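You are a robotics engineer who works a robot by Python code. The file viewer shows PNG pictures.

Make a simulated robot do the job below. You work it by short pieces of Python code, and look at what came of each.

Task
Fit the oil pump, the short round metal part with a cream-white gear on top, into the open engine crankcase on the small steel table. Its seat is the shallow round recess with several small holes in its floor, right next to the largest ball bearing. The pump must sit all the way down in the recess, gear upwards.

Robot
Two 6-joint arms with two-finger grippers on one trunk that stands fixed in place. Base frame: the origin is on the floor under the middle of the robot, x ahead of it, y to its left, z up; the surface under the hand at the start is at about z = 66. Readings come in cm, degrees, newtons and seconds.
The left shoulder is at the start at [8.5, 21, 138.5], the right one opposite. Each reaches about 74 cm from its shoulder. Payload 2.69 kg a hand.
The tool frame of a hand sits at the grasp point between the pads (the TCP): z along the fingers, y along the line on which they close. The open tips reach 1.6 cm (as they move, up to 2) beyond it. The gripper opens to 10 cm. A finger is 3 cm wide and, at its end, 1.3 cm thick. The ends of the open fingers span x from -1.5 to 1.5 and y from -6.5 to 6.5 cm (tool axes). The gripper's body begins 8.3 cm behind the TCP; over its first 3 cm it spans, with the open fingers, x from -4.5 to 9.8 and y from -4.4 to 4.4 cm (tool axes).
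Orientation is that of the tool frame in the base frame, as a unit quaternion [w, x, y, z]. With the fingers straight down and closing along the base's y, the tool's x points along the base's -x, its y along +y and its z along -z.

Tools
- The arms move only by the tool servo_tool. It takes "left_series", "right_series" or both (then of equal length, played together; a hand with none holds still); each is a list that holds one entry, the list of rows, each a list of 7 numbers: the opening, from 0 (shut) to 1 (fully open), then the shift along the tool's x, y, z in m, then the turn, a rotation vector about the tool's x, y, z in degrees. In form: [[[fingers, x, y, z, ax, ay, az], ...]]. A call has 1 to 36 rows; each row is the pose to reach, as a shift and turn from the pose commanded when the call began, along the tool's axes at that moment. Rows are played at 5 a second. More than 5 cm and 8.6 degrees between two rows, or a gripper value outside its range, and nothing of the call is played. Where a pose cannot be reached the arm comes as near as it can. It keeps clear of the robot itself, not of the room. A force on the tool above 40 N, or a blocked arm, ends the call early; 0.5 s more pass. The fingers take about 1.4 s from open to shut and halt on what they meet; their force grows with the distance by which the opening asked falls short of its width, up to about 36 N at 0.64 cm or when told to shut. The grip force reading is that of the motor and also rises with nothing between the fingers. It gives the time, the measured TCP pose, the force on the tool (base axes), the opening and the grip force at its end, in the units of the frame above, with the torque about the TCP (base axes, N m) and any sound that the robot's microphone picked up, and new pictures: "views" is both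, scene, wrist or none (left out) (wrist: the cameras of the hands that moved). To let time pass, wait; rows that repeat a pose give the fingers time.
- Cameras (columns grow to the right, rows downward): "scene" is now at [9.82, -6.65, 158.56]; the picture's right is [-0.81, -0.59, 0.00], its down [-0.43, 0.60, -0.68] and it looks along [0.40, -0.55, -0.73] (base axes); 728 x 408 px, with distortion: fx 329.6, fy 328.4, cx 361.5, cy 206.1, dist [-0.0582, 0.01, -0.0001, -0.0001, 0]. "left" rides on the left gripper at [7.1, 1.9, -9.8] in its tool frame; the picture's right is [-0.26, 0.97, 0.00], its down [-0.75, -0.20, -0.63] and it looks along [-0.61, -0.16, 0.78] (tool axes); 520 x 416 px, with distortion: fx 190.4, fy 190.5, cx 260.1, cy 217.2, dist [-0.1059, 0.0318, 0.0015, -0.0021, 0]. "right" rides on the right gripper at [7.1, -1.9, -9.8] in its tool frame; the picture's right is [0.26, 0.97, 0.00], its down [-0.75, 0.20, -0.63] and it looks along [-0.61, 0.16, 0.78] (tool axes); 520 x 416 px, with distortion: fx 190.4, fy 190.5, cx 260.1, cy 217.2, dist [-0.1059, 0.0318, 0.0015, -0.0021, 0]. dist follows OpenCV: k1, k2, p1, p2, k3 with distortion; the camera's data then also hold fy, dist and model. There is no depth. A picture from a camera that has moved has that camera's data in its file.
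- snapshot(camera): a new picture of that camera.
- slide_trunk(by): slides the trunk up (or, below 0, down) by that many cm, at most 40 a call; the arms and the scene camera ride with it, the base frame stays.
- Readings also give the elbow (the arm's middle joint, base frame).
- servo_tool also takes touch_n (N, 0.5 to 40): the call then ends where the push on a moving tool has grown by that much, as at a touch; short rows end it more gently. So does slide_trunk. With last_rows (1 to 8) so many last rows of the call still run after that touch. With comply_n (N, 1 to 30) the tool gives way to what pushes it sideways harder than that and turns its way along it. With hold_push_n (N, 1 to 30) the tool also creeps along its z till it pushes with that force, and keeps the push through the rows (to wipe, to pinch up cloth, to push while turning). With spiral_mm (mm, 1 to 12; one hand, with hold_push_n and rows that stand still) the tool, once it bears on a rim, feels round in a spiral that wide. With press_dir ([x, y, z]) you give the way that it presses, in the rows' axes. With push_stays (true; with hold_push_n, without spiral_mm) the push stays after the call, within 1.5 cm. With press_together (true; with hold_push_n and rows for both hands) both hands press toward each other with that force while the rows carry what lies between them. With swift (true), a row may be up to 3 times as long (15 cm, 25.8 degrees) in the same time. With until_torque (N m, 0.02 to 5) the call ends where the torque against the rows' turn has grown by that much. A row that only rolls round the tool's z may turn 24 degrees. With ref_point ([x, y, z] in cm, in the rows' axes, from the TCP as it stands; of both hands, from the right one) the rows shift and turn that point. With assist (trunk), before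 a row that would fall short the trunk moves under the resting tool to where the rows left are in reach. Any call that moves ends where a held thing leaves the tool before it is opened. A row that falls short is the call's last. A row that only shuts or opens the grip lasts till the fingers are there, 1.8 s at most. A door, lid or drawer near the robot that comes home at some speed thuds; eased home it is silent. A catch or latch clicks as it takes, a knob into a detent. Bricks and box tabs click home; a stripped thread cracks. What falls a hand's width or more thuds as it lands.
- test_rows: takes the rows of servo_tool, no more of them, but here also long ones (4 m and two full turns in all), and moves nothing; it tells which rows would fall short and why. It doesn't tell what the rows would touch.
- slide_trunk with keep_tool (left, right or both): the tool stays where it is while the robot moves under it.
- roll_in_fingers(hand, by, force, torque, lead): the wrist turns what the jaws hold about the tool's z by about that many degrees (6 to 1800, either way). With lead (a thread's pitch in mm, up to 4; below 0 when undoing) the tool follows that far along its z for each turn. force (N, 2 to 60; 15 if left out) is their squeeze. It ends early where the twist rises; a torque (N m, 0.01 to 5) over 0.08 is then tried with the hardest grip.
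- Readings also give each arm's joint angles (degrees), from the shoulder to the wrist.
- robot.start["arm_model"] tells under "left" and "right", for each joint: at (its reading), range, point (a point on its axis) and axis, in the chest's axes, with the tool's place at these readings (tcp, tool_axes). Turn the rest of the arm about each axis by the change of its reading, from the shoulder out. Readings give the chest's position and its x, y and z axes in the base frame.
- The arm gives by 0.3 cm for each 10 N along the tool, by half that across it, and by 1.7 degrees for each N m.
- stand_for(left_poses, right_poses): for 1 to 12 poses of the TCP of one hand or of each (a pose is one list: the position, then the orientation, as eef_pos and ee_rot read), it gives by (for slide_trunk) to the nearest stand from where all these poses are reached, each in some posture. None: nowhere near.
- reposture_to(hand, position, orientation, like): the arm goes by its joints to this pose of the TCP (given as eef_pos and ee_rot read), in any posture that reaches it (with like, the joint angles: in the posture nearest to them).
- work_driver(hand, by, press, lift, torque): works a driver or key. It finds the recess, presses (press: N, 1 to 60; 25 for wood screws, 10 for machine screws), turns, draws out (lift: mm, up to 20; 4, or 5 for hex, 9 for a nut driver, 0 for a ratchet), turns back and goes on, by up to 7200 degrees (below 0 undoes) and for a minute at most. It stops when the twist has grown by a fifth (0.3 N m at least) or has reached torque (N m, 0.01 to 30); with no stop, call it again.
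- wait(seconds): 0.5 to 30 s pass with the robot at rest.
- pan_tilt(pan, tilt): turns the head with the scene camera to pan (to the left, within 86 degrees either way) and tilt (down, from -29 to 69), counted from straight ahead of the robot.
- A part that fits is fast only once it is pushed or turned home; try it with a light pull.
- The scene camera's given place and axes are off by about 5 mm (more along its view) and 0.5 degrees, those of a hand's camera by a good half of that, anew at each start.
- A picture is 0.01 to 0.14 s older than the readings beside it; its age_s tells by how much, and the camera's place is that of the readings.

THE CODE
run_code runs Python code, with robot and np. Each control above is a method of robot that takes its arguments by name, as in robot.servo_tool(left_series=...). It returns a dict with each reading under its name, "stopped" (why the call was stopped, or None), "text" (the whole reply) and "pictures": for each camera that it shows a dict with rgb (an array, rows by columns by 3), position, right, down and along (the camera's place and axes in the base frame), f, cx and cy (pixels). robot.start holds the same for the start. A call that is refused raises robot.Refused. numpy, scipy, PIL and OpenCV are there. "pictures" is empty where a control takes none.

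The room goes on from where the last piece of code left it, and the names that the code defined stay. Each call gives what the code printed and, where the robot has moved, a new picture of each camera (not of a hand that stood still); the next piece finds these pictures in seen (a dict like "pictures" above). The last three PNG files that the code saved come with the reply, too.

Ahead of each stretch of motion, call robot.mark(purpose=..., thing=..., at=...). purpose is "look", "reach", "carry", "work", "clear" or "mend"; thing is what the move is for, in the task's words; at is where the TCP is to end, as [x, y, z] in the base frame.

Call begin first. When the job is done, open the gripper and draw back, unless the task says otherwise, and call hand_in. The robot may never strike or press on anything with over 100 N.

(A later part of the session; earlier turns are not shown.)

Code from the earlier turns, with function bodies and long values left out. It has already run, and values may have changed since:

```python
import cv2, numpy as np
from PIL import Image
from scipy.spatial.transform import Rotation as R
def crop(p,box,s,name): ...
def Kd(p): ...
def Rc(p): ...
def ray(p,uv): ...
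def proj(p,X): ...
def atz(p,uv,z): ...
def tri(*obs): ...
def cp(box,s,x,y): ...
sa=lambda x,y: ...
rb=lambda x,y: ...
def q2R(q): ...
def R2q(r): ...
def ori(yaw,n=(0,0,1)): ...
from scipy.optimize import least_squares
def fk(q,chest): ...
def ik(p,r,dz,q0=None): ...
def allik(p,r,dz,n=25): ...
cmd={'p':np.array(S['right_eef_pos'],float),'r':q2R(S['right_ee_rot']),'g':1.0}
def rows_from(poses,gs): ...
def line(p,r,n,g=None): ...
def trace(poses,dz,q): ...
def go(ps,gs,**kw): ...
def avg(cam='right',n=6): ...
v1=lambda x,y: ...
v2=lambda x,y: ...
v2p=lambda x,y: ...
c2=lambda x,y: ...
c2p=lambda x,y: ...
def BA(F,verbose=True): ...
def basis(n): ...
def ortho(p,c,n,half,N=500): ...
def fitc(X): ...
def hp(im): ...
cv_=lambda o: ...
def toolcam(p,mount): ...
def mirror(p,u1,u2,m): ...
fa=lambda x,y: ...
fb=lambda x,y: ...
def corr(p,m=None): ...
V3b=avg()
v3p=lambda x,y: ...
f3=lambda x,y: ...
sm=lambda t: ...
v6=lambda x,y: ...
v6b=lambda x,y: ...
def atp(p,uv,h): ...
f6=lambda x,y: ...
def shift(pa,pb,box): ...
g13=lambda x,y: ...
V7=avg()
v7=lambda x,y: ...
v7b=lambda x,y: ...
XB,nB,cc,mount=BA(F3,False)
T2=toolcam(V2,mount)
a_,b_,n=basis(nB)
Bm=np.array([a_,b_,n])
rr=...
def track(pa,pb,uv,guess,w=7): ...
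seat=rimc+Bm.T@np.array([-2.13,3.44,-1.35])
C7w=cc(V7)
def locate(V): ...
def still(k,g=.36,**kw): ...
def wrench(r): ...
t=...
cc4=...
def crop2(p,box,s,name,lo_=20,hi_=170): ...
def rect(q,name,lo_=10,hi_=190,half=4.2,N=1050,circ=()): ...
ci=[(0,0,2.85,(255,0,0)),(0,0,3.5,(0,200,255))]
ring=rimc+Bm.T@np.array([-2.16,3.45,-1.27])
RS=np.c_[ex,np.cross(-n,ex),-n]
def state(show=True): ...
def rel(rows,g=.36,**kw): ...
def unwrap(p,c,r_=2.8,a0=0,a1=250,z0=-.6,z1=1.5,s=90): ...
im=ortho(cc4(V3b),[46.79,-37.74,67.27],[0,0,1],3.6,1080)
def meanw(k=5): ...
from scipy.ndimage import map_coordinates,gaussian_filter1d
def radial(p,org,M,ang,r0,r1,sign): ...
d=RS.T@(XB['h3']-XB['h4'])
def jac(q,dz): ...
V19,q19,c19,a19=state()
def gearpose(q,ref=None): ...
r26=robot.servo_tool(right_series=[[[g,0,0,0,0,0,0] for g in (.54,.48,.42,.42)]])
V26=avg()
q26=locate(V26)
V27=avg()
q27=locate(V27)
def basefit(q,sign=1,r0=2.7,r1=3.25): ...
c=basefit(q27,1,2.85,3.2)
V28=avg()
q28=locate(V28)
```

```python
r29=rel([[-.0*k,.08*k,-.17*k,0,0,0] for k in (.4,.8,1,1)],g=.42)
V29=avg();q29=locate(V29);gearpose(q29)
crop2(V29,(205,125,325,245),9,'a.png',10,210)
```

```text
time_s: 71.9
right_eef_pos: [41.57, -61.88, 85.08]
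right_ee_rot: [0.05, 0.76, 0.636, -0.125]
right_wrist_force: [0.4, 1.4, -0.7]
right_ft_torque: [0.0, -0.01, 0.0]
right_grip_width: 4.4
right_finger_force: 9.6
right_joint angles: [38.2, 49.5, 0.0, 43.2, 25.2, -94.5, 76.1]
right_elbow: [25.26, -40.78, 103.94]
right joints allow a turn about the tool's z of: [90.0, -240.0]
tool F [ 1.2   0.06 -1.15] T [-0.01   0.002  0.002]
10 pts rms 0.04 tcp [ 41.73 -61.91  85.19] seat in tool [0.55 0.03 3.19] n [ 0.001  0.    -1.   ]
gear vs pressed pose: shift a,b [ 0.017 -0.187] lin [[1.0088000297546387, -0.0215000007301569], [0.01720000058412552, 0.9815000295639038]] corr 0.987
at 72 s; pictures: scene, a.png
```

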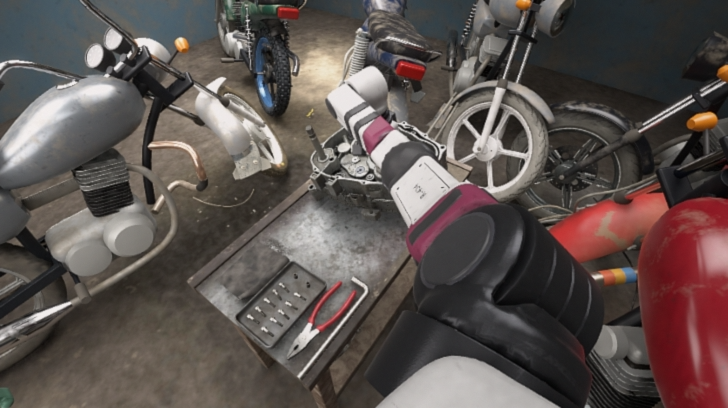

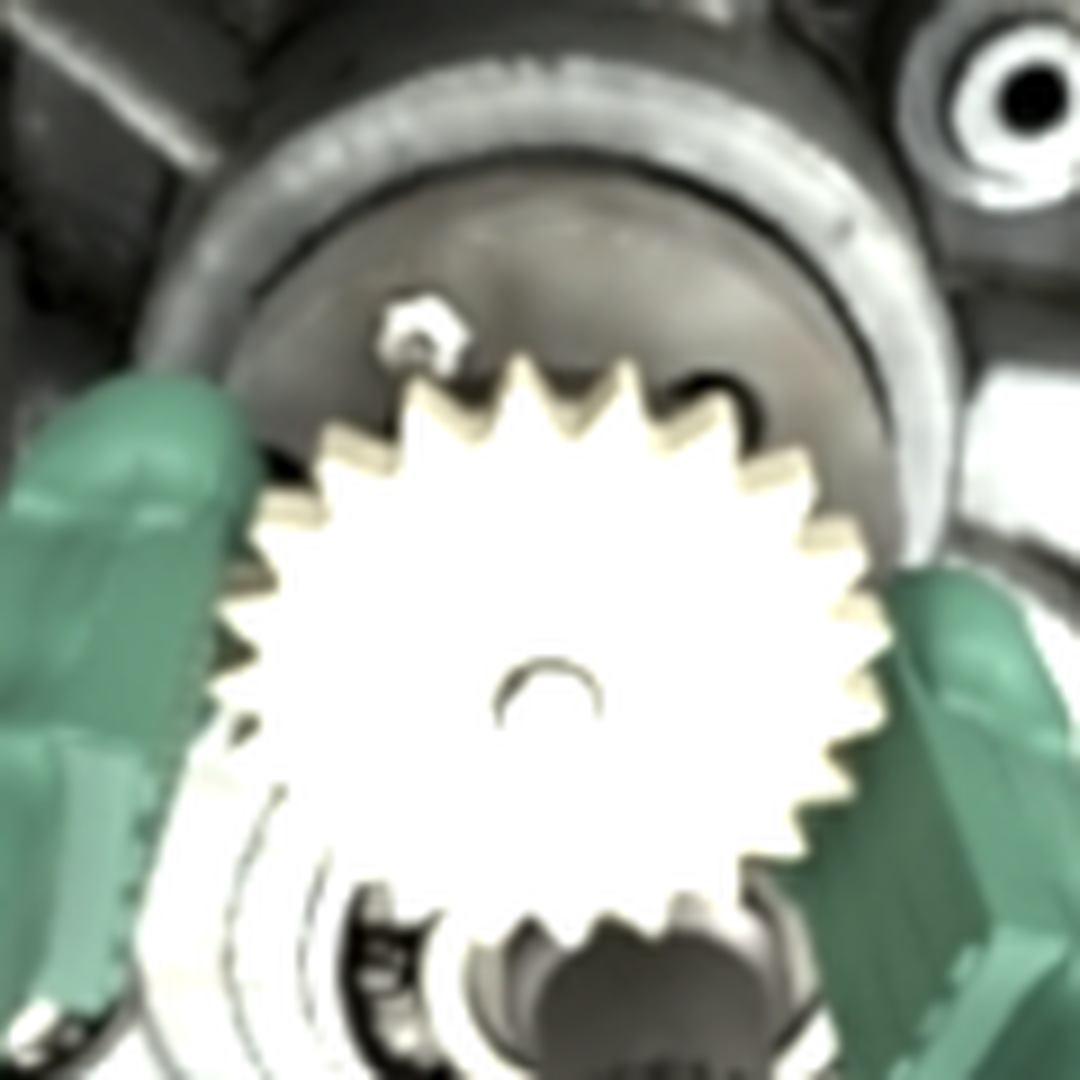

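```python
r30=rel([[.19*k,-.02*k,-.04*k,0,0,0] for k in (.4,.8,1,1)],g=.42)
V30=avg();q30=locate(V30);gearpose(q30)
crop2(V30,(205,125,325,245),9,'a.png',10,210)
```

```text
time_s: 72.8
right_eef_pos: [41.7, -61.52, 85.07]
right_ee_rot: [0.051, 0.76, 0.636, -0.125]
right_wrist_force: [-0.2, -0.5, 0.3]
right_ft_torque: [-0.02, -0.01, 0.02]
right_grip_width: 4.4
right_finger_force: 10.0
right_joint angles: [37.8, 49.4, 0.0, 44.1, 25.2, -94.8, 76.5]
right_elbow: [25.21, -40.71, 104.18]
right joints allow a turn about the tool's z of: [90.0, -240.0]
tool F [-0.97 -0.25 -1.59] T [-0.018 -0.019 -0.014]
10 pts rms 0.04 tcp [ 41.72 -61.77  85.16] seat in tool [0.41 0.06 3.19] n [-0.001  0.001 -1.   ]
gear vs pressed pose: shift a,b [ 0.016 -0.045] lin [[1.0092999935150146, -0.021199999377131462], [0.01720000058412552, 0.9858999848365784]] corr 0.985
at 73 s; pictures: scene, a.png
```

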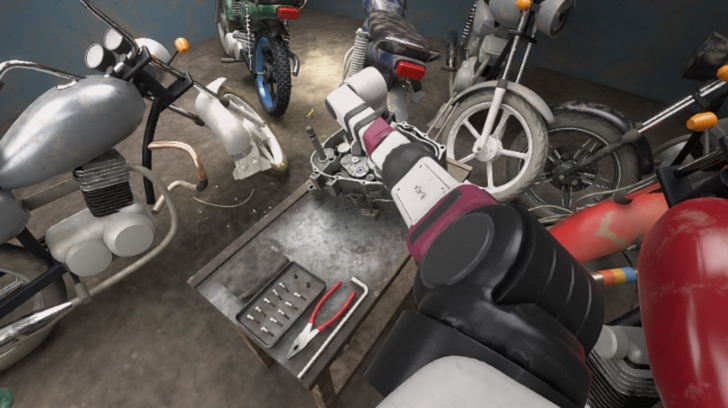

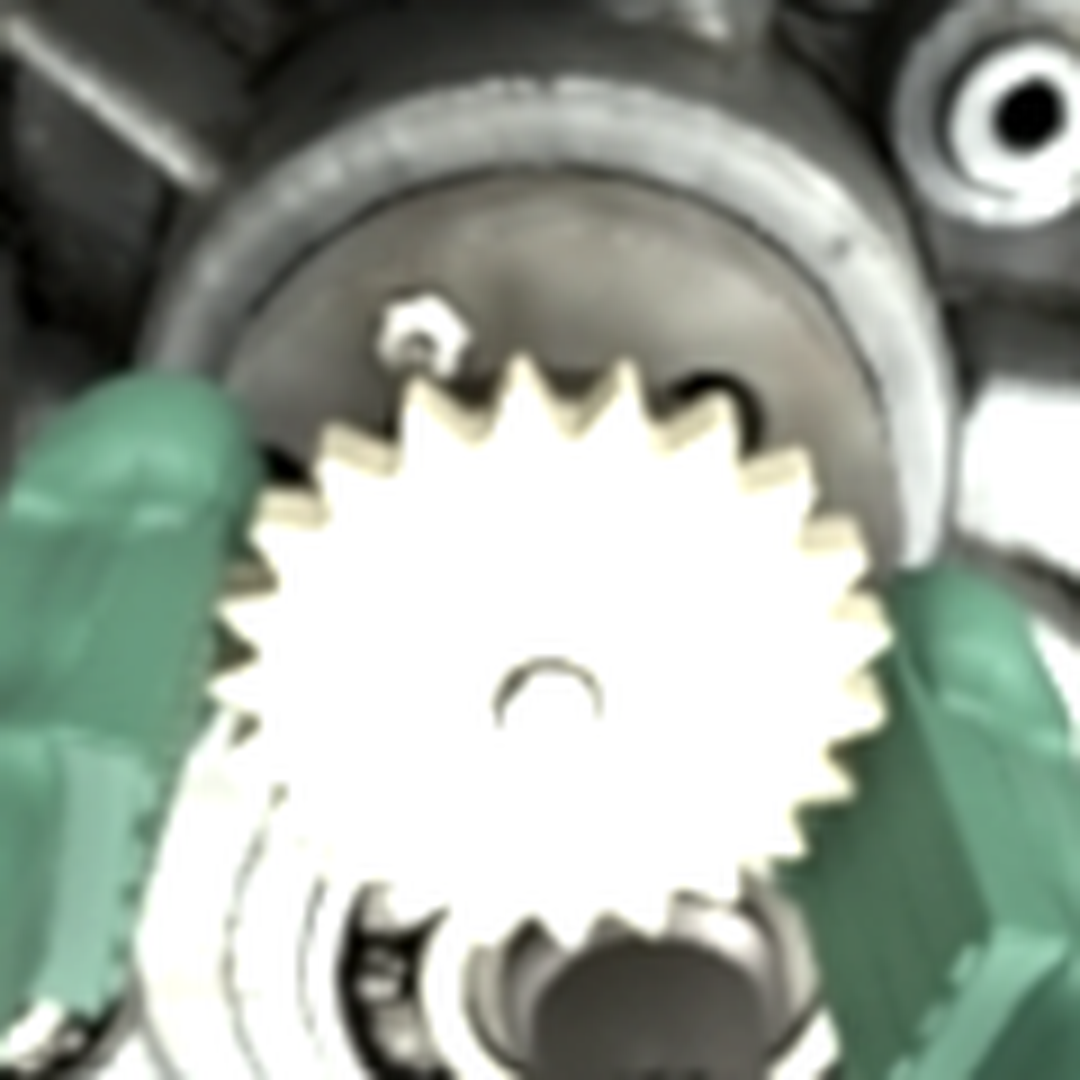

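```python
robot.mark(purpose='clear',thing='oil pump',at=(cmd['p']+.8*n).round(2).tolist())
r31=robot.servo_tool(right_series=[[[g,0,0,z/100,0,0,0] for g,z in((.46,0),(.5,0),(.5,0),(.5,-.1),(.54,-.35),(.58,-.6),(.62,-.8))]])
print('\n'.join(l for l in r31['text'].split('\n') if not l.startswith(('left','chest','head','trunk'))))
V31=avg();q31=locate(V31);gearpose(q31)
crop2(V31,(205,120,325,240),9,'a.png',10,255);rect(q31,'b.png',10,255,circ=ci)
```

```text
time_s: 74.8
right_eef_pos: [41.7, -61.38, 85.88]
right_ee_rot: [0.05, 0.76, 0.636, -0.125]
right_wrist_force: [1.0, -0.2, 0.4]
right_ft_torque: [0.0, -0.01, -0.02]
right_grip_width: 6.19
right_finger_force: 0.2
right_joint angles: [37.4, 49.9, 0.0, 46.5, 25.9, -96.9, 77.1]
right_elbow: [25.22, -41.21, 104.1]
right joints allow a turn about the tool's z of: [90.0, -250.0]
9 pts rms 0.11 tcp [ 41.79 -61.56  85.98] seat in tool [0.41 0.1  4.04] n [ 0. -0. -1.]
gear vs pressed pose: shift a,b [0.924 0.597] lin [[0.9897000193595886, -0.2337999939918518], [0.2409999966621399, 0.9728000164031982]] corr 0.837
at 75 s; pictures: scene, right, a.png, b.png
```

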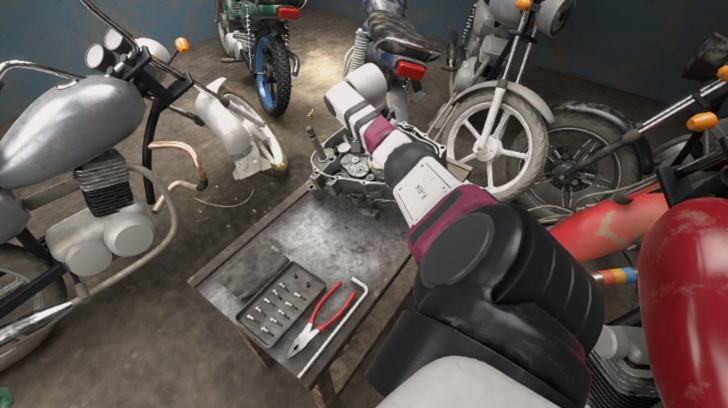

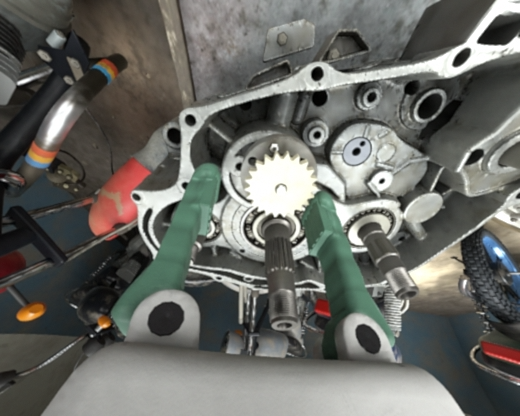

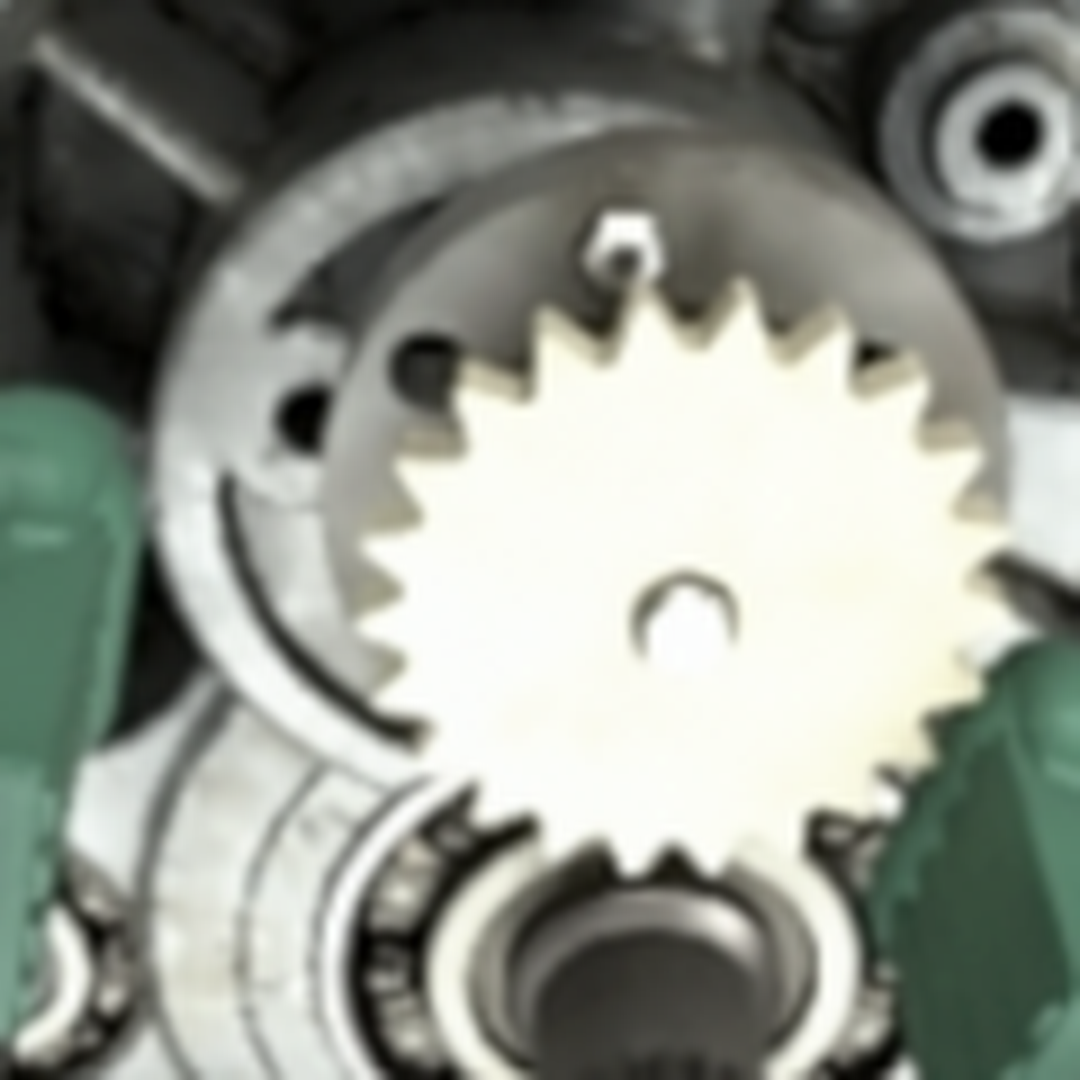

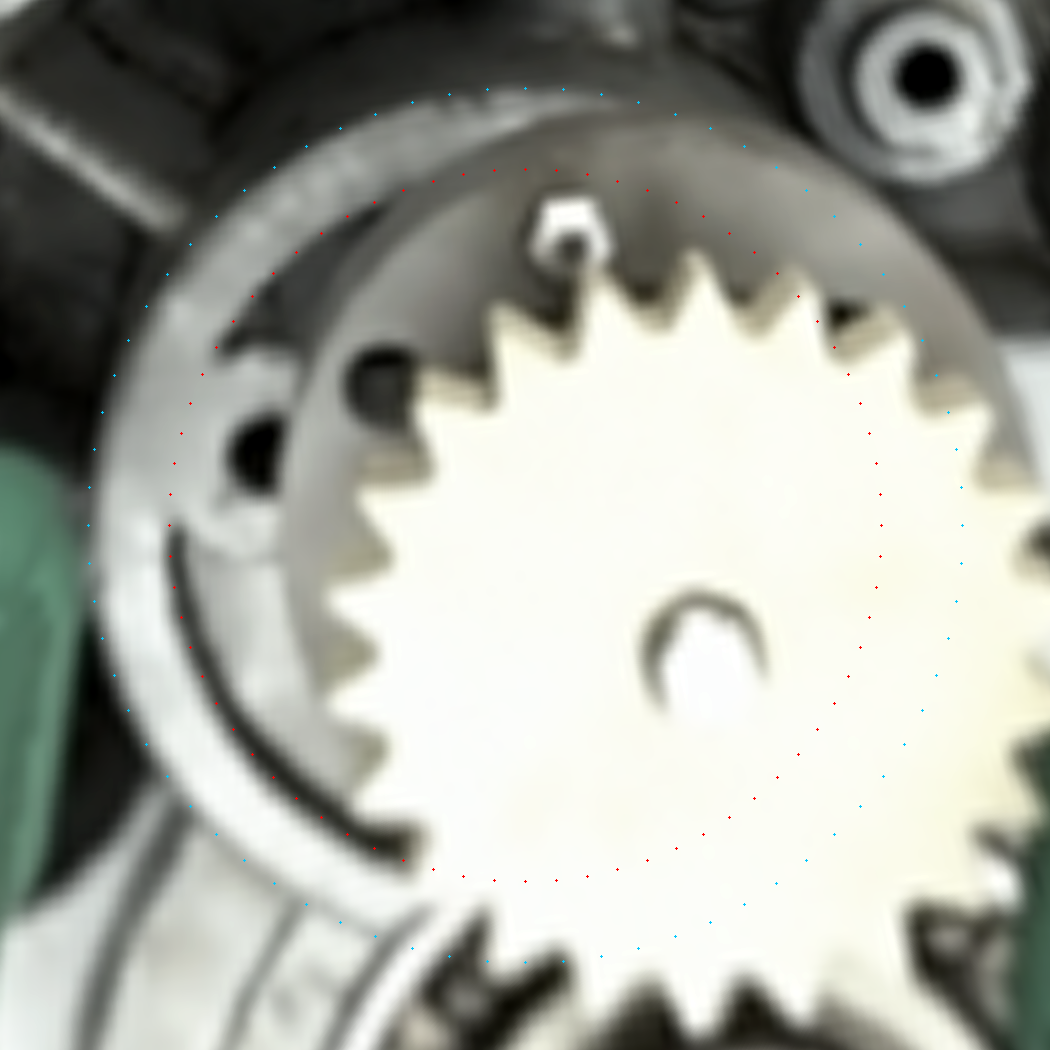

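```python
import matplotlib;matplotlib.use('Agg');import matplotlib.pyplot as plt
q3=cc4(V3b)
def prof(p,X):
    uv=proj(p,X);return map_coordinates(p['rgb'].astype(float).mean(2),[uv[:,1],uv[:,0]],order=3)
hA=np.array([46.79-2.19,-37.74+.1,67.27]);d=hA-q3['position'];d[2]=0;print(np.linalg.norm(d),q3['position']);d/=np.linalg.norm(d)
t=np.linspace(-.6,.6,121)
fig,ax=plt.subplots(2,1,figsize=(11,11))
ax[0].plot(t,prof(q3,hA+t[:,None]*d),label='along');ax[0].plot(t,prof(q3,hA+t[:,None]*np.cross([0,0,1],d)),label='across');ax[0].legend();ax[0].grid()
rr=np.linspace(2.5,3.4,91)
for a in range(115,216,10):
    pr=np.mean([prof(q3,np.array([46.79,-37.74,67.27])+rr[:,None]*[np.cos(np.radians(a+e)),np.sin(np.radians(a+e)),0]) for e in(-3,-1.5,0,1.5,3)],0)
    ax[1].plot(rr,pr,label=str(a))
ax[1].legend();ax[1].grid();ax[1].set_ylim(50,110);plt.savefig('a.png');plt.close()
im=ortho(q3,[44.9,-37.3,67.27],[0,0,1],2.2,1100);Image.fromarray(((im.astype(float)-20)*2.2).clip(0,255).astype(np.uint8)).save('b.png')
V31b=avg(n=10);q31b=locate(V31b);gearpose(q31b,q31)
im=ortho(q31b,ring+Bm.T@[-.8,1.3,0],n,2.2,1100);Image.fromarray(((im.astype(float)-20)*1.4).clip(0,255).astype(np.uint8)).save('c.png')
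```

```text
Traceback (most recent call last):
  File "code59", line 1, in <module>
    import matplotlib;matplotlib.use('Agg');import matplotlib.pyplot as plt
    ^^^^^^^^^^^^^^^^^
ModuleNotFoundError: No module named 'matplotlib'
at 75 s; pictures: none, as the robot has not moved
```

```python
q3=cc4(V3b)
def prof(p,X):
    uv=proj(p,X);return map_coordinates(p['rgb'].astype(float).mean(2),[uv[:,1],uv[:,0]],order=3)
hA=np.array([46.79-2.19,-37.74+.1,67.27]);d=hA-q3['position'];d[2]=0;print(np.linalg.norm(d),q3['position']);d/=np.linalg.norm(d)
t=np.linspace(-.48,.48,25);print((t*100).round().astype(int))
print(prof(q3,hA+t[:,None]*d).round().astype(int));print(prof(q3,hA+t[:,None]*np.cross([0,0,1],d)).round().astype(int))
rr=np.linspace(2.64,3.28,17);print('   ',(rr*100).round().astype(int))
for a in range(115,216,10):
    pr=np.mean([prof(q3,np.array([46.79,-37.74,67.27])+rr[:,None]*[np.cos(np.radians(a+e)),np.sin(np.radians(a+e)),0]) for e in(-3,-1.5,0,1.5,3)],0)
    print(a,' '.join('%3d'%v for v in pr))
im=ortho(q3,[44.9,-37.3,67.27],[0,0,1],2.2,1100);Image.fromarray(((im.astype(float)-20)*2.2).clip(0,255).astype(np.uint8)).save('b.png')
V31b=avg(n=10);q31b=locate(V31b);gearpose(q31b,q31)
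im=ortho(q31b,ring+Bm.T@[-.8,1.3,0],n,2.2,1100);Image.fromarray(((im.astype(float)-20)*1.4).clip(0,255).astype(np.uint8)).save('c.png')
C31=avg('scene',10);crop(C31,(360,150,400,190),24,'a.png')
```

```text
3.343881683040388 [ 41.95490459 -35.59426908  79.38838358]
[-48 -44 -40 -36 -32 -28 -24 -20 -16 -12  -8  -4   0   4   8  12  16  20  24  28  32  36  40  44  48]
[151 150 142 115  73  34  10   7   9   9  11  20  34  45  49  49  48  53  66  90 122 143 148 153 172]
[153 152 144 123  92  68  57  55  54  50  45  40  34  31  30  31  29  27  35  58  85  94  92 102 132]
    [264 268 272 276 280 284 288 292 296 300 304 308 312 316 320 324 328]
115 142 145 143 123  93  72  62  60  61  62  64  65  67  68  69  70  70
125 124 124 118 100  81  70  68  67  66  66  65  66  68  69  70  68  65
135 114 115 108  92  78  72  71  68  66  65  65  67  70  72  74  76  77
145 135 134 123 102  85  80  80  79  76  71  69  69  70  71  72  73  75
155 156 153 137 107  82  72  72  74  74  71  70  71  72  74  77  79  81
165 150 147 132 106  83  72  72  74  77  78  78  80  81  83  86  88  90
175 150 147 132 104  78  64  62  65  70  74  76  77  78  80  81  82  83
185 152 150 138 112  83  66  65  71  77  80  82  83  86  90  94  96  97
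195 158 156 142 113  83  68  69  77  81  82  84  86  88  91  94  98 101
205 142 142 131 108  88  86  93  99 102 103 103 102 101  99  98  98  99
215 134 135 130 120 111 107 107 109 110 110 111 112 114 117 118 119 120
9 pts rms 0.11 tcp [ 41.79 -61.56  85.98] seat in tool [0.41 0.1  4.04] n [ 0. -0. -1.]
gear vs pressed pose: shift a,b [-0. -0.] lin [[1.000100016593933, 9.999999747378752e-05], [0.00019999999494757503, 1.000499963760376]] corr 1.0
at 75 s; pictures: b.png, c.png, a.png
```

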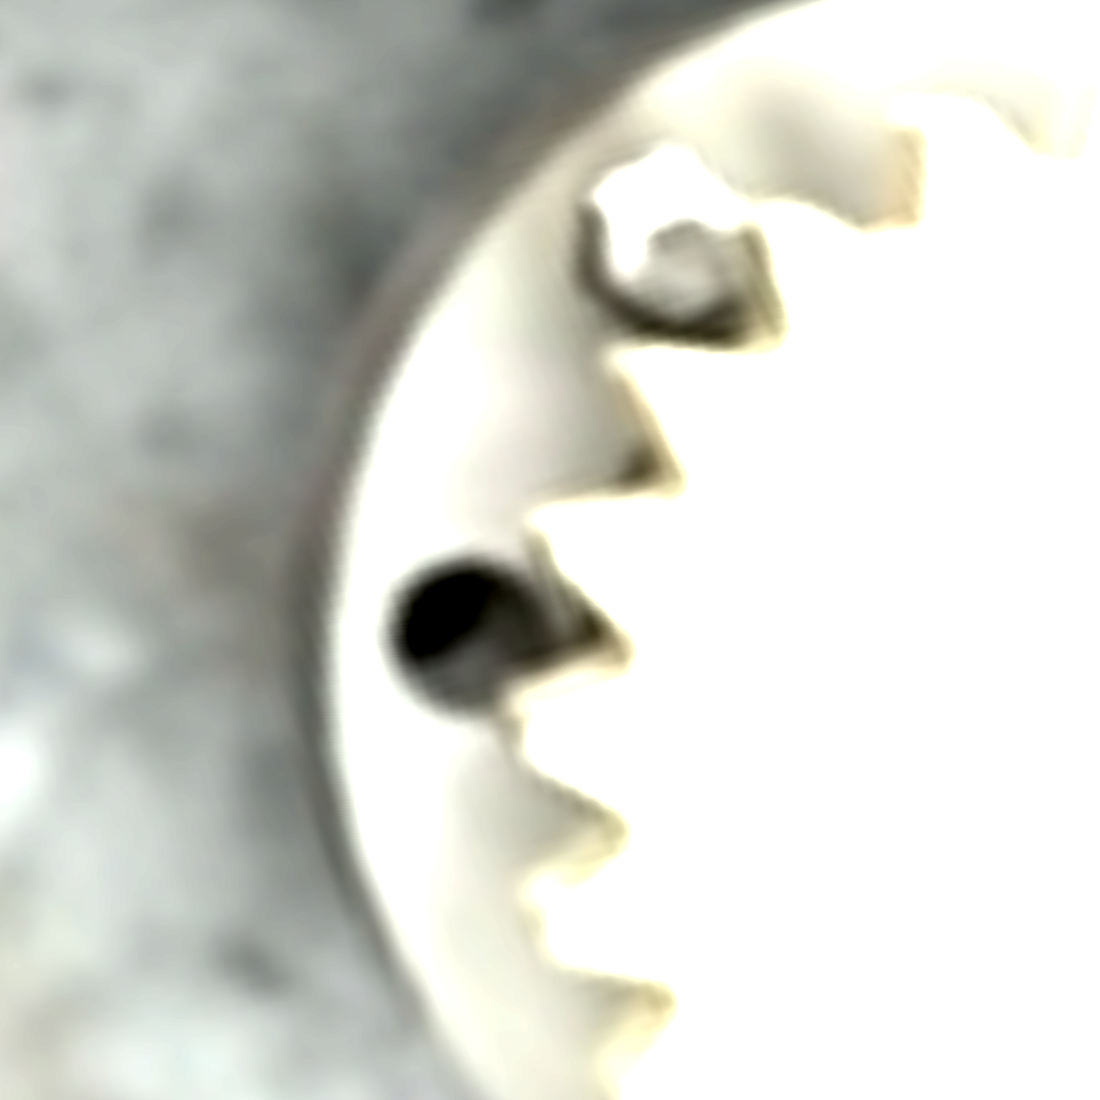

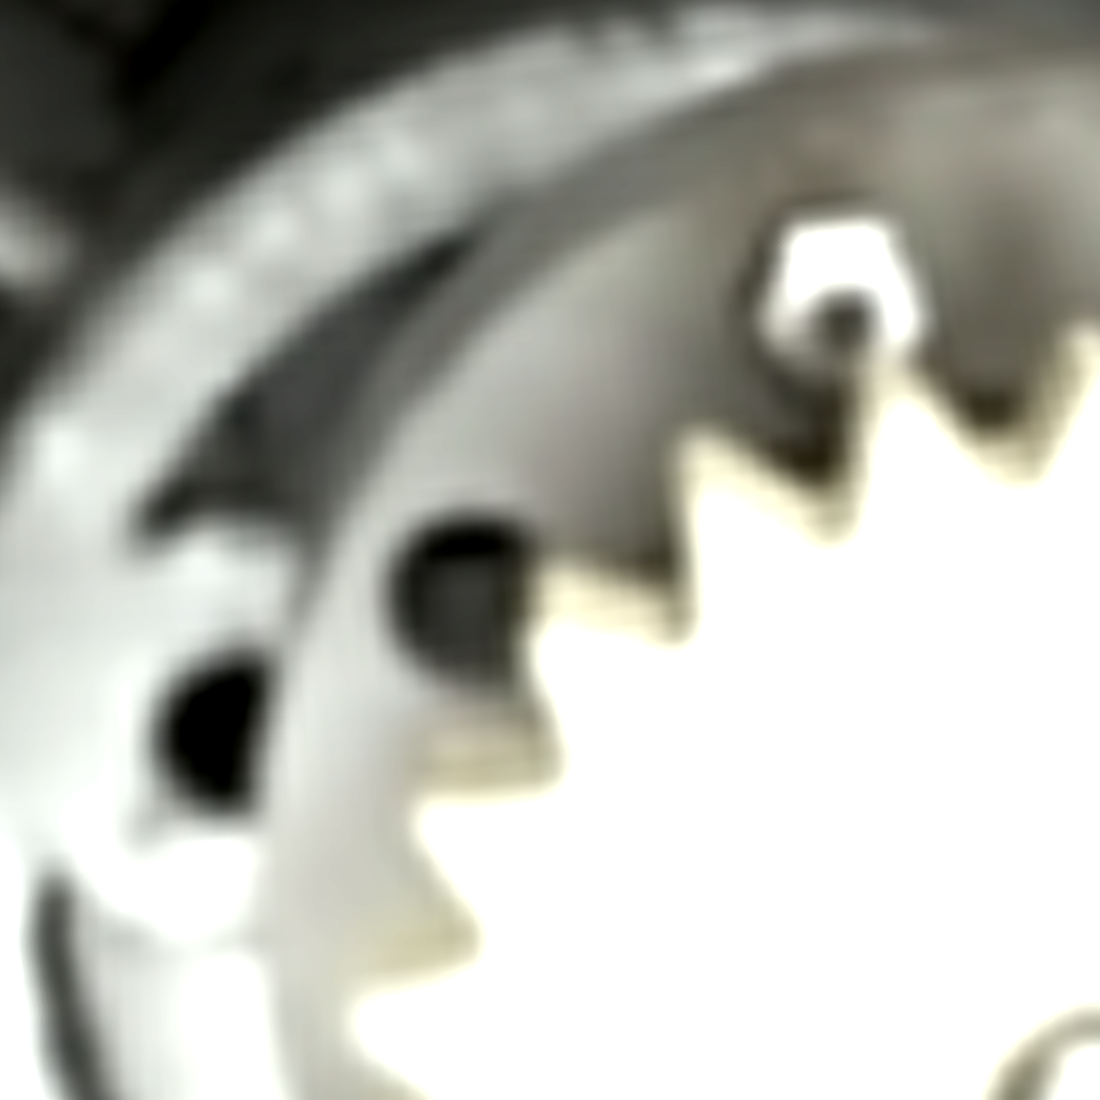

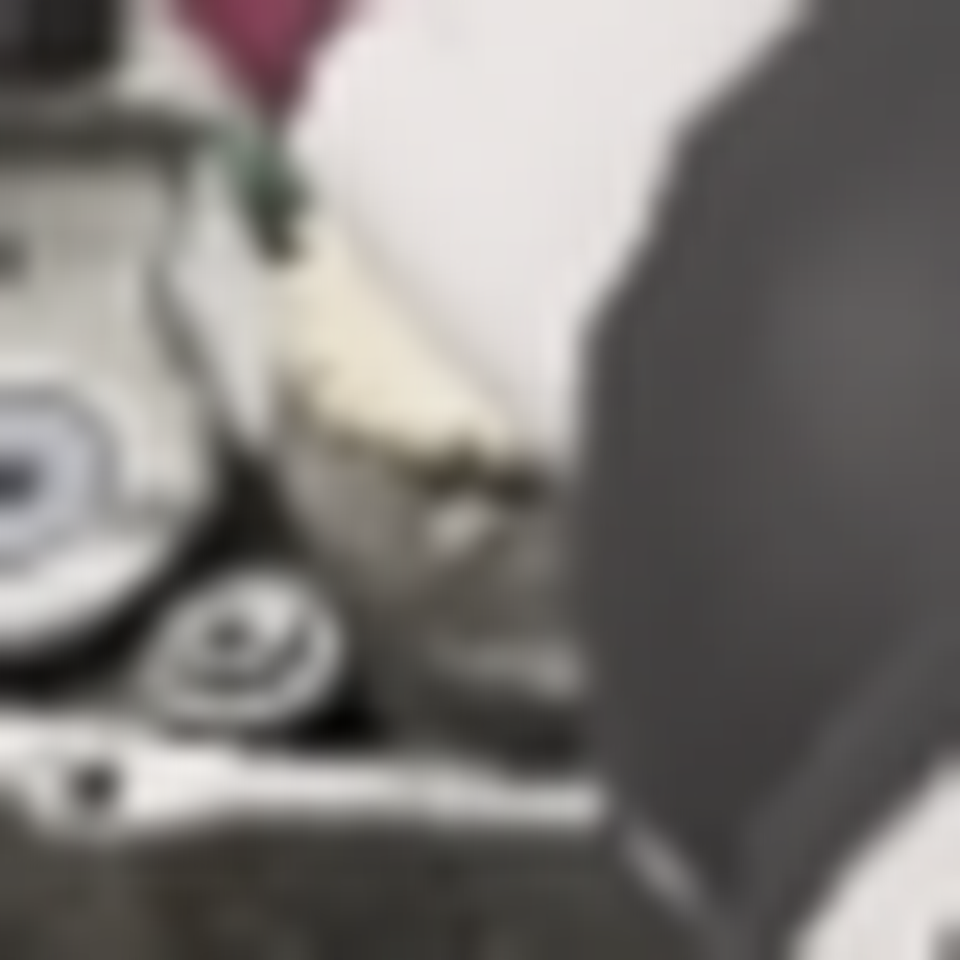

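```python
robot.mark(purpose='mend',thing='oil pump',at=(np.array(r31['right_eef_pos'])+RS@[.95,.55,.7]).round(2).tolist())
r32=rel([[.02,.15,0,0,0,0],[.15,.35,.1,0,0,0],[.45,.5,.35,0,0,0],[.78,.55,.58,0,0,0],[.95,.55,.7,0,0,0]],g=.62)
V32=avg();q32=locate(V32)
def gearfit(q,h=2.81,guess=(0,0),show=None):
    # centre and tooth phase of the gear, from a drawn gear outline
    N=440;half=4.4;im=ortho(q,ring+h*n,n,half,N).astype(np.float32)
    g=np.clip(im[...,:2].mean(2),190,245)-190
    ax=(np.arange(N)+.5)/N*2*half-half;best=None
    w=135;t=(np.arange(-w,w+1))*2*half/N;rr=np.hypot(t[None],t[:,None]);th=np.arctan2(-t[:,None],t[None])
    for ph in np.arange(0,16.36,.8):
        tri_=np.abs(((np.degrees(th)-ph)/(360/22))%1-.5)*2
        T=np.clip((2.05+.38*tri_-rr)/.06+.5,0,1).astype(np.float32);m=((rr>1.8)&(rr<2.65)).astype(np.float32)
        r=cv2.matchTemplate(g,(T-(T*m).sum()/m.sum())*m,cv2.TM_CCORR);_,mx,_,(x,y)=cv2.minMaxLoc(r)
        if best is None or mx>best[0]:best=(mx,ax[x+w],-ax[y+w],ph)
    c=RS.T@(Bm.T@[best[1],best[2],0]);print('gear centre (seat x,y)',c[:2].round(2),'phase',round(best[3],1));return c[:2]
for q in (q19,q30,q31,q32): gearfit(q)
crop2(V32,(205,120,325,240),9,'a.png',10,255)
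```

```text
time_s: 76.1
right_eef_pos: [42.48, -60.72, 84.96]
right_ee_rot: [0.049, 0.76, 0.636, -0.126]
right_wrist_force: [-0.1, -0.2, 0.1]
right_ft_torque: [0.0, -0.02, -0.01]
right_grip_width: 6.19
right_finger_force: 0.0
right_joint angles: [39.1, 48.0, 0.0, 43.2, 23.9, -94.9, 77.0]
right_elbow: [25.93, -40.57, 103.71]
right joints allow a turn about the tool's z of: [90.0, -250.0]
tool F [-0.61 -0.2  -1.48] T [-0.017  0.005  0.014]
4 pts rms 0.03 tcp [ 42.54 -60.91  85.04] seat in tool [-0.56 -0.6   3.39] n [-0.001 -0.001 -1.   ]
gear centre (seat x,y) [-0.03 -0.01] phase 4.0
gear centre (seat x,y) [-0.06  0.04] phase 3.2
gear centre (seat x,y) [0.69 0.82] phase 8.0
gear centre (seat x,y) [0.69 0.82] phase 8.0
at 76 s; pictures: scene, right, a.png
```

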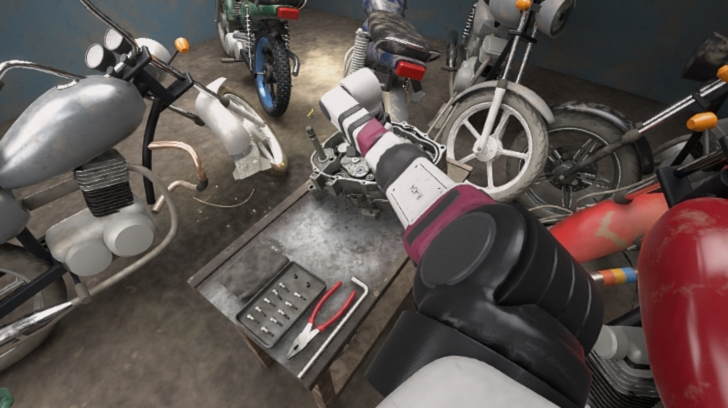

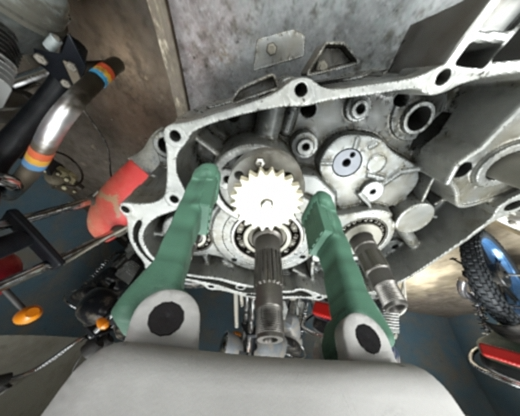

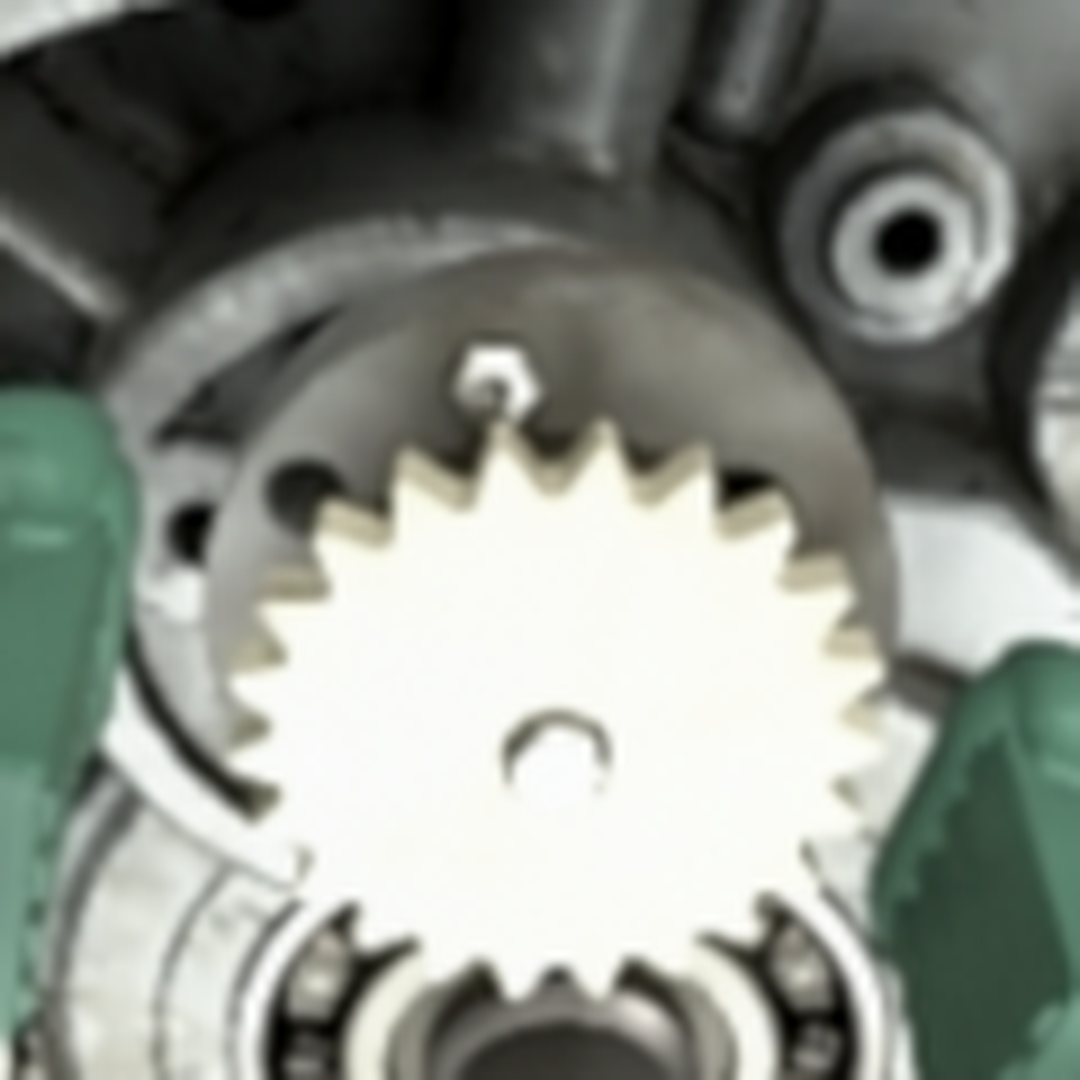

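```python
def locate(V,ref=None):
    p=corr(V)
    def cam(x):
        q=dict(p);q['position']=p['position']+x[:3];q['right'],q['down'],q['along']=(Rc(p)@R.from_rotvec(np.radians(x[3:])).as_matrix()).T;return q
    q=p
    for it in range(2):
        Xs=[];U=[]
        for k in('r1','r2','r3','r4','r10','blue','w','b1','b2','r8'):
            try:u,c=track(V7,V,proj(C7w,XB[k])[0],proj(q,XB[k])[0])
            except cv2.error: continue
            if c>.9:Xs.append(XB[k]);U.append(u)
        s=least_squares(lambda x:np.r_[(proj(cam(x),Xs)-U).ravel()/.15,x/.3],np.zeros(6),loss='soft_l1');q=cam(s.x)
    Rt=Rc(q)@Rc(T2).T;pt=q['position']-Rt@T2['position']
    print(len(U),'pts rms',round(float(np.sqrt(np.mean(s.fun[:-6]**2))*.15),2),'tcp',pt.round(2),'seat in tool',(Rt.T@(seat-pt)).round(2),'turn',np.degrees(R.from_matrix(RS.T@Rt).as_rotvec()).round(2));return q
rows=[[g,0,0,0,0,0,0] for g in (.54,.47,.41,.41,.41)]
rows+=[[.41,-.0072*k,-.0072*k,z/100,0,0,-12*k] for k,z in((.05,-.12),(.25,-.15),(.55,-.15),(.82,-.12),(1,-.08),(1,-.08))]
robot.mark(purpose='mend',thing='oil pump',at=(ring+3.3*n).round(2).tolist())
r33=robot.servo_tool(right_series=[rows],ref_point=[.15,.1,3.2])
print('\n'.join(l for l in r33['text'].split('\n') if not l.startswith(('left','chest','head','trunk'))));wrench(r33)
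V33=avg();q33=locate(V33);gearfit(q33);gearpose(q33)
crop2(V33,(205,120,325,240),9,'a.png',10,210)
```

```text
time_s: 79.3
right_eef_pos: [41.64, -61.14, 85.39]
right_ee_rot: [0.036, 0.689, 0.712, -0.13]
right_wrist_force: [0.5, -0.1, -1.3]
right_ft_torque: [0.02, -0.02, -0.01]
right_grip_width: 4.39
right_finger_force: 12.8
right_joint angles: [36.9, 49.5, 0.0, 46.6, 25.8, -96.4, 65.3]
right_elbow: [24.77, -41.01, 103.88]
right joints allow a turn about the tool's z of: [100.0, -230.0]
tool F [-0.17  0.47 -0.23] T [-0.018  0.021  0.012]
9 pts rms 0.05 tcp [ 41.76 -61.44  85.44] seat in tool [0.14 0.14 3.54] turn [  0.05   0.07 -11.5 ]
gear centre (seat x,y) [-0.09  0.02] phase 4.0
gear vs pressed pose: shift a,b [ 0.008 -0.057] lin [[1.024399995803833, 0.003599999938160181], [0.01549999974668026, 1.0187000036239624]] corr 0.935
at 79 s; pictures: scene, right, a.png
```

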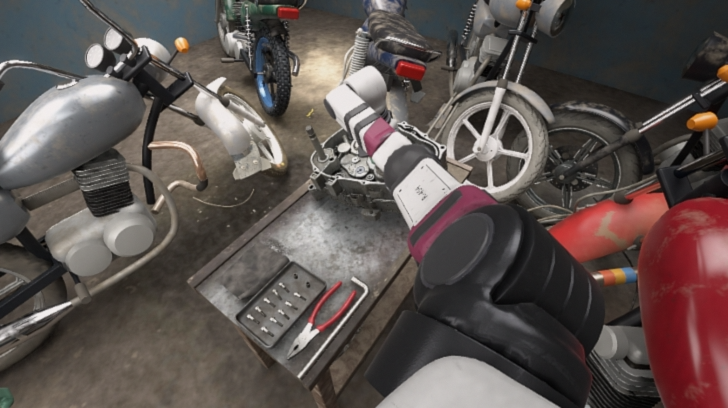

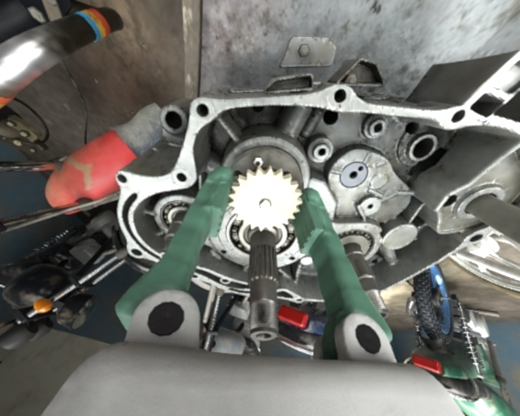

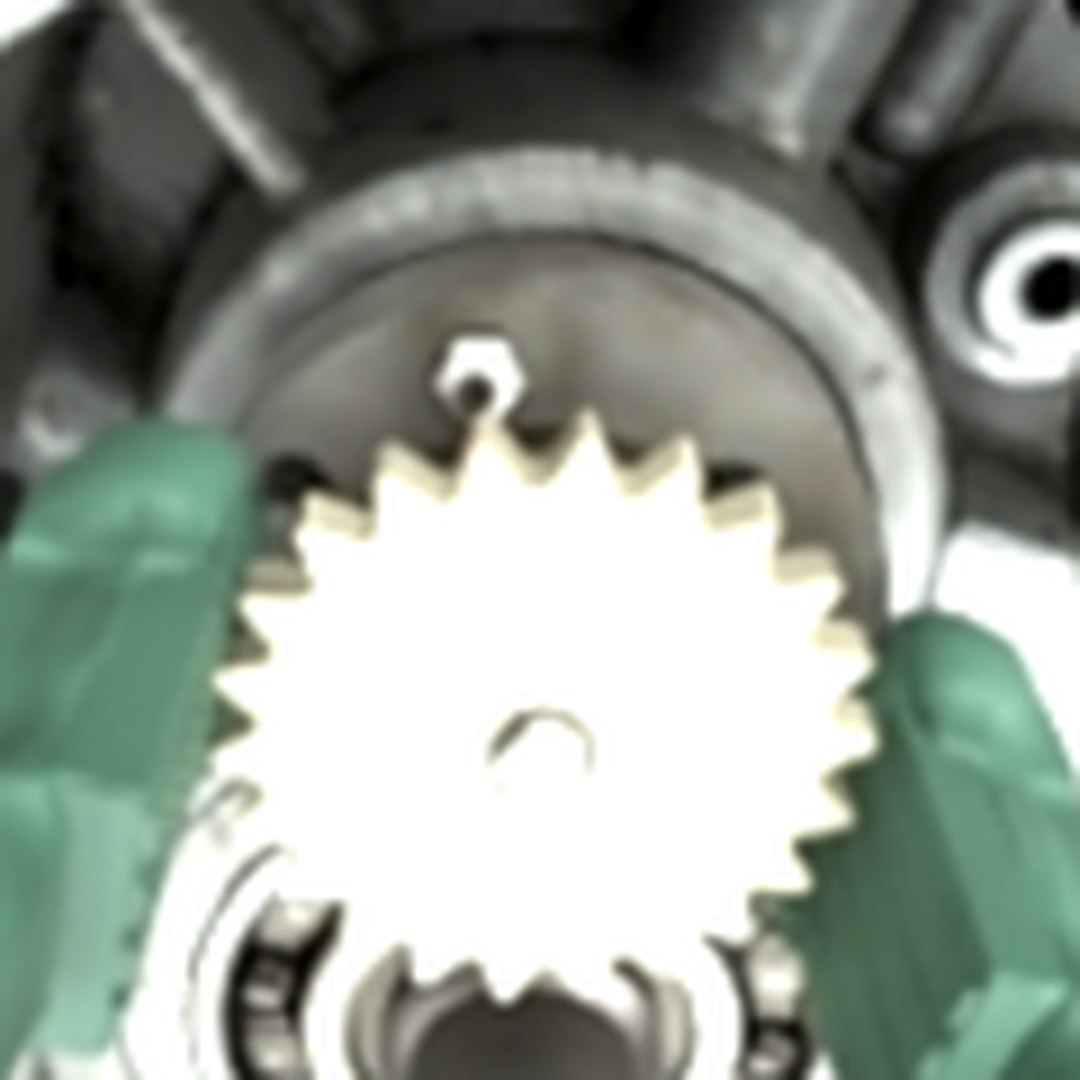

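```python
ks=[sm(i/5) for i in range(1,6)]
rw=[[-.3*k,.85*k,-.12*k,-4.75*k,-1.6*k,0] for k in ks]
print(robot.test_rows(right_series=[[[.41]+[x/100 for x in w[:3]]+w[3:] for w in rw]])['text'])
r34=rel(rw+[rw[-1]]*6,g=.41,hold_push_n=3.5,ref_point=[.15,.1,3.2])
V34=avg();q34=locate(V34)
def inseat(q,p):
    Rt=Rc(q)@Rc(T2).T;pt=q['position']-Rt@T2['position'];return (RS.T@(pt+Rt@np.array(p)-ring)).round(3)
print('ref',inseat(q34,[.2,.08,3.2]))
crop2(V34,(205,120,325,240),9,'a.png',10,210)
```

```text
every row is in reach
time_s: 81.7
right_eef_pos: [42.2, -61.29, 85.21]
right_ee_rot: [0.074, 0.686, 0.715, -0.114]
right_wrist_force: [-0.3, 0.4, 1.6]
right_mean force: [-0.3, 1.33, 1.54]
right_ft_torque: [0.02, 0.08, -0.01]
right_grip_width: 4.3
right_finger_force: 10.0
right_joint angles: [32.3, 50.5, 0.0, 53.9, 28.5, -94.2, 68.4]
right_elbow: [23.1, -41.75, 102.57]
right joints allow a turn about the tool's z of: [100.0, -240.0]
tool F [ 0.5  -0.44 -3.26] T [ 0.079  0.023 -0.013]
9 pts rms 0.05 tcp [ 42.32 -61.63  85.26] seat in tool [ 0.42 -0.69  3.34] turn [ -4.43  -1.34 -11.25]
ref [-0.064  0.818 -0.129]
at 82 s; pictures: scene, right, a.png
```

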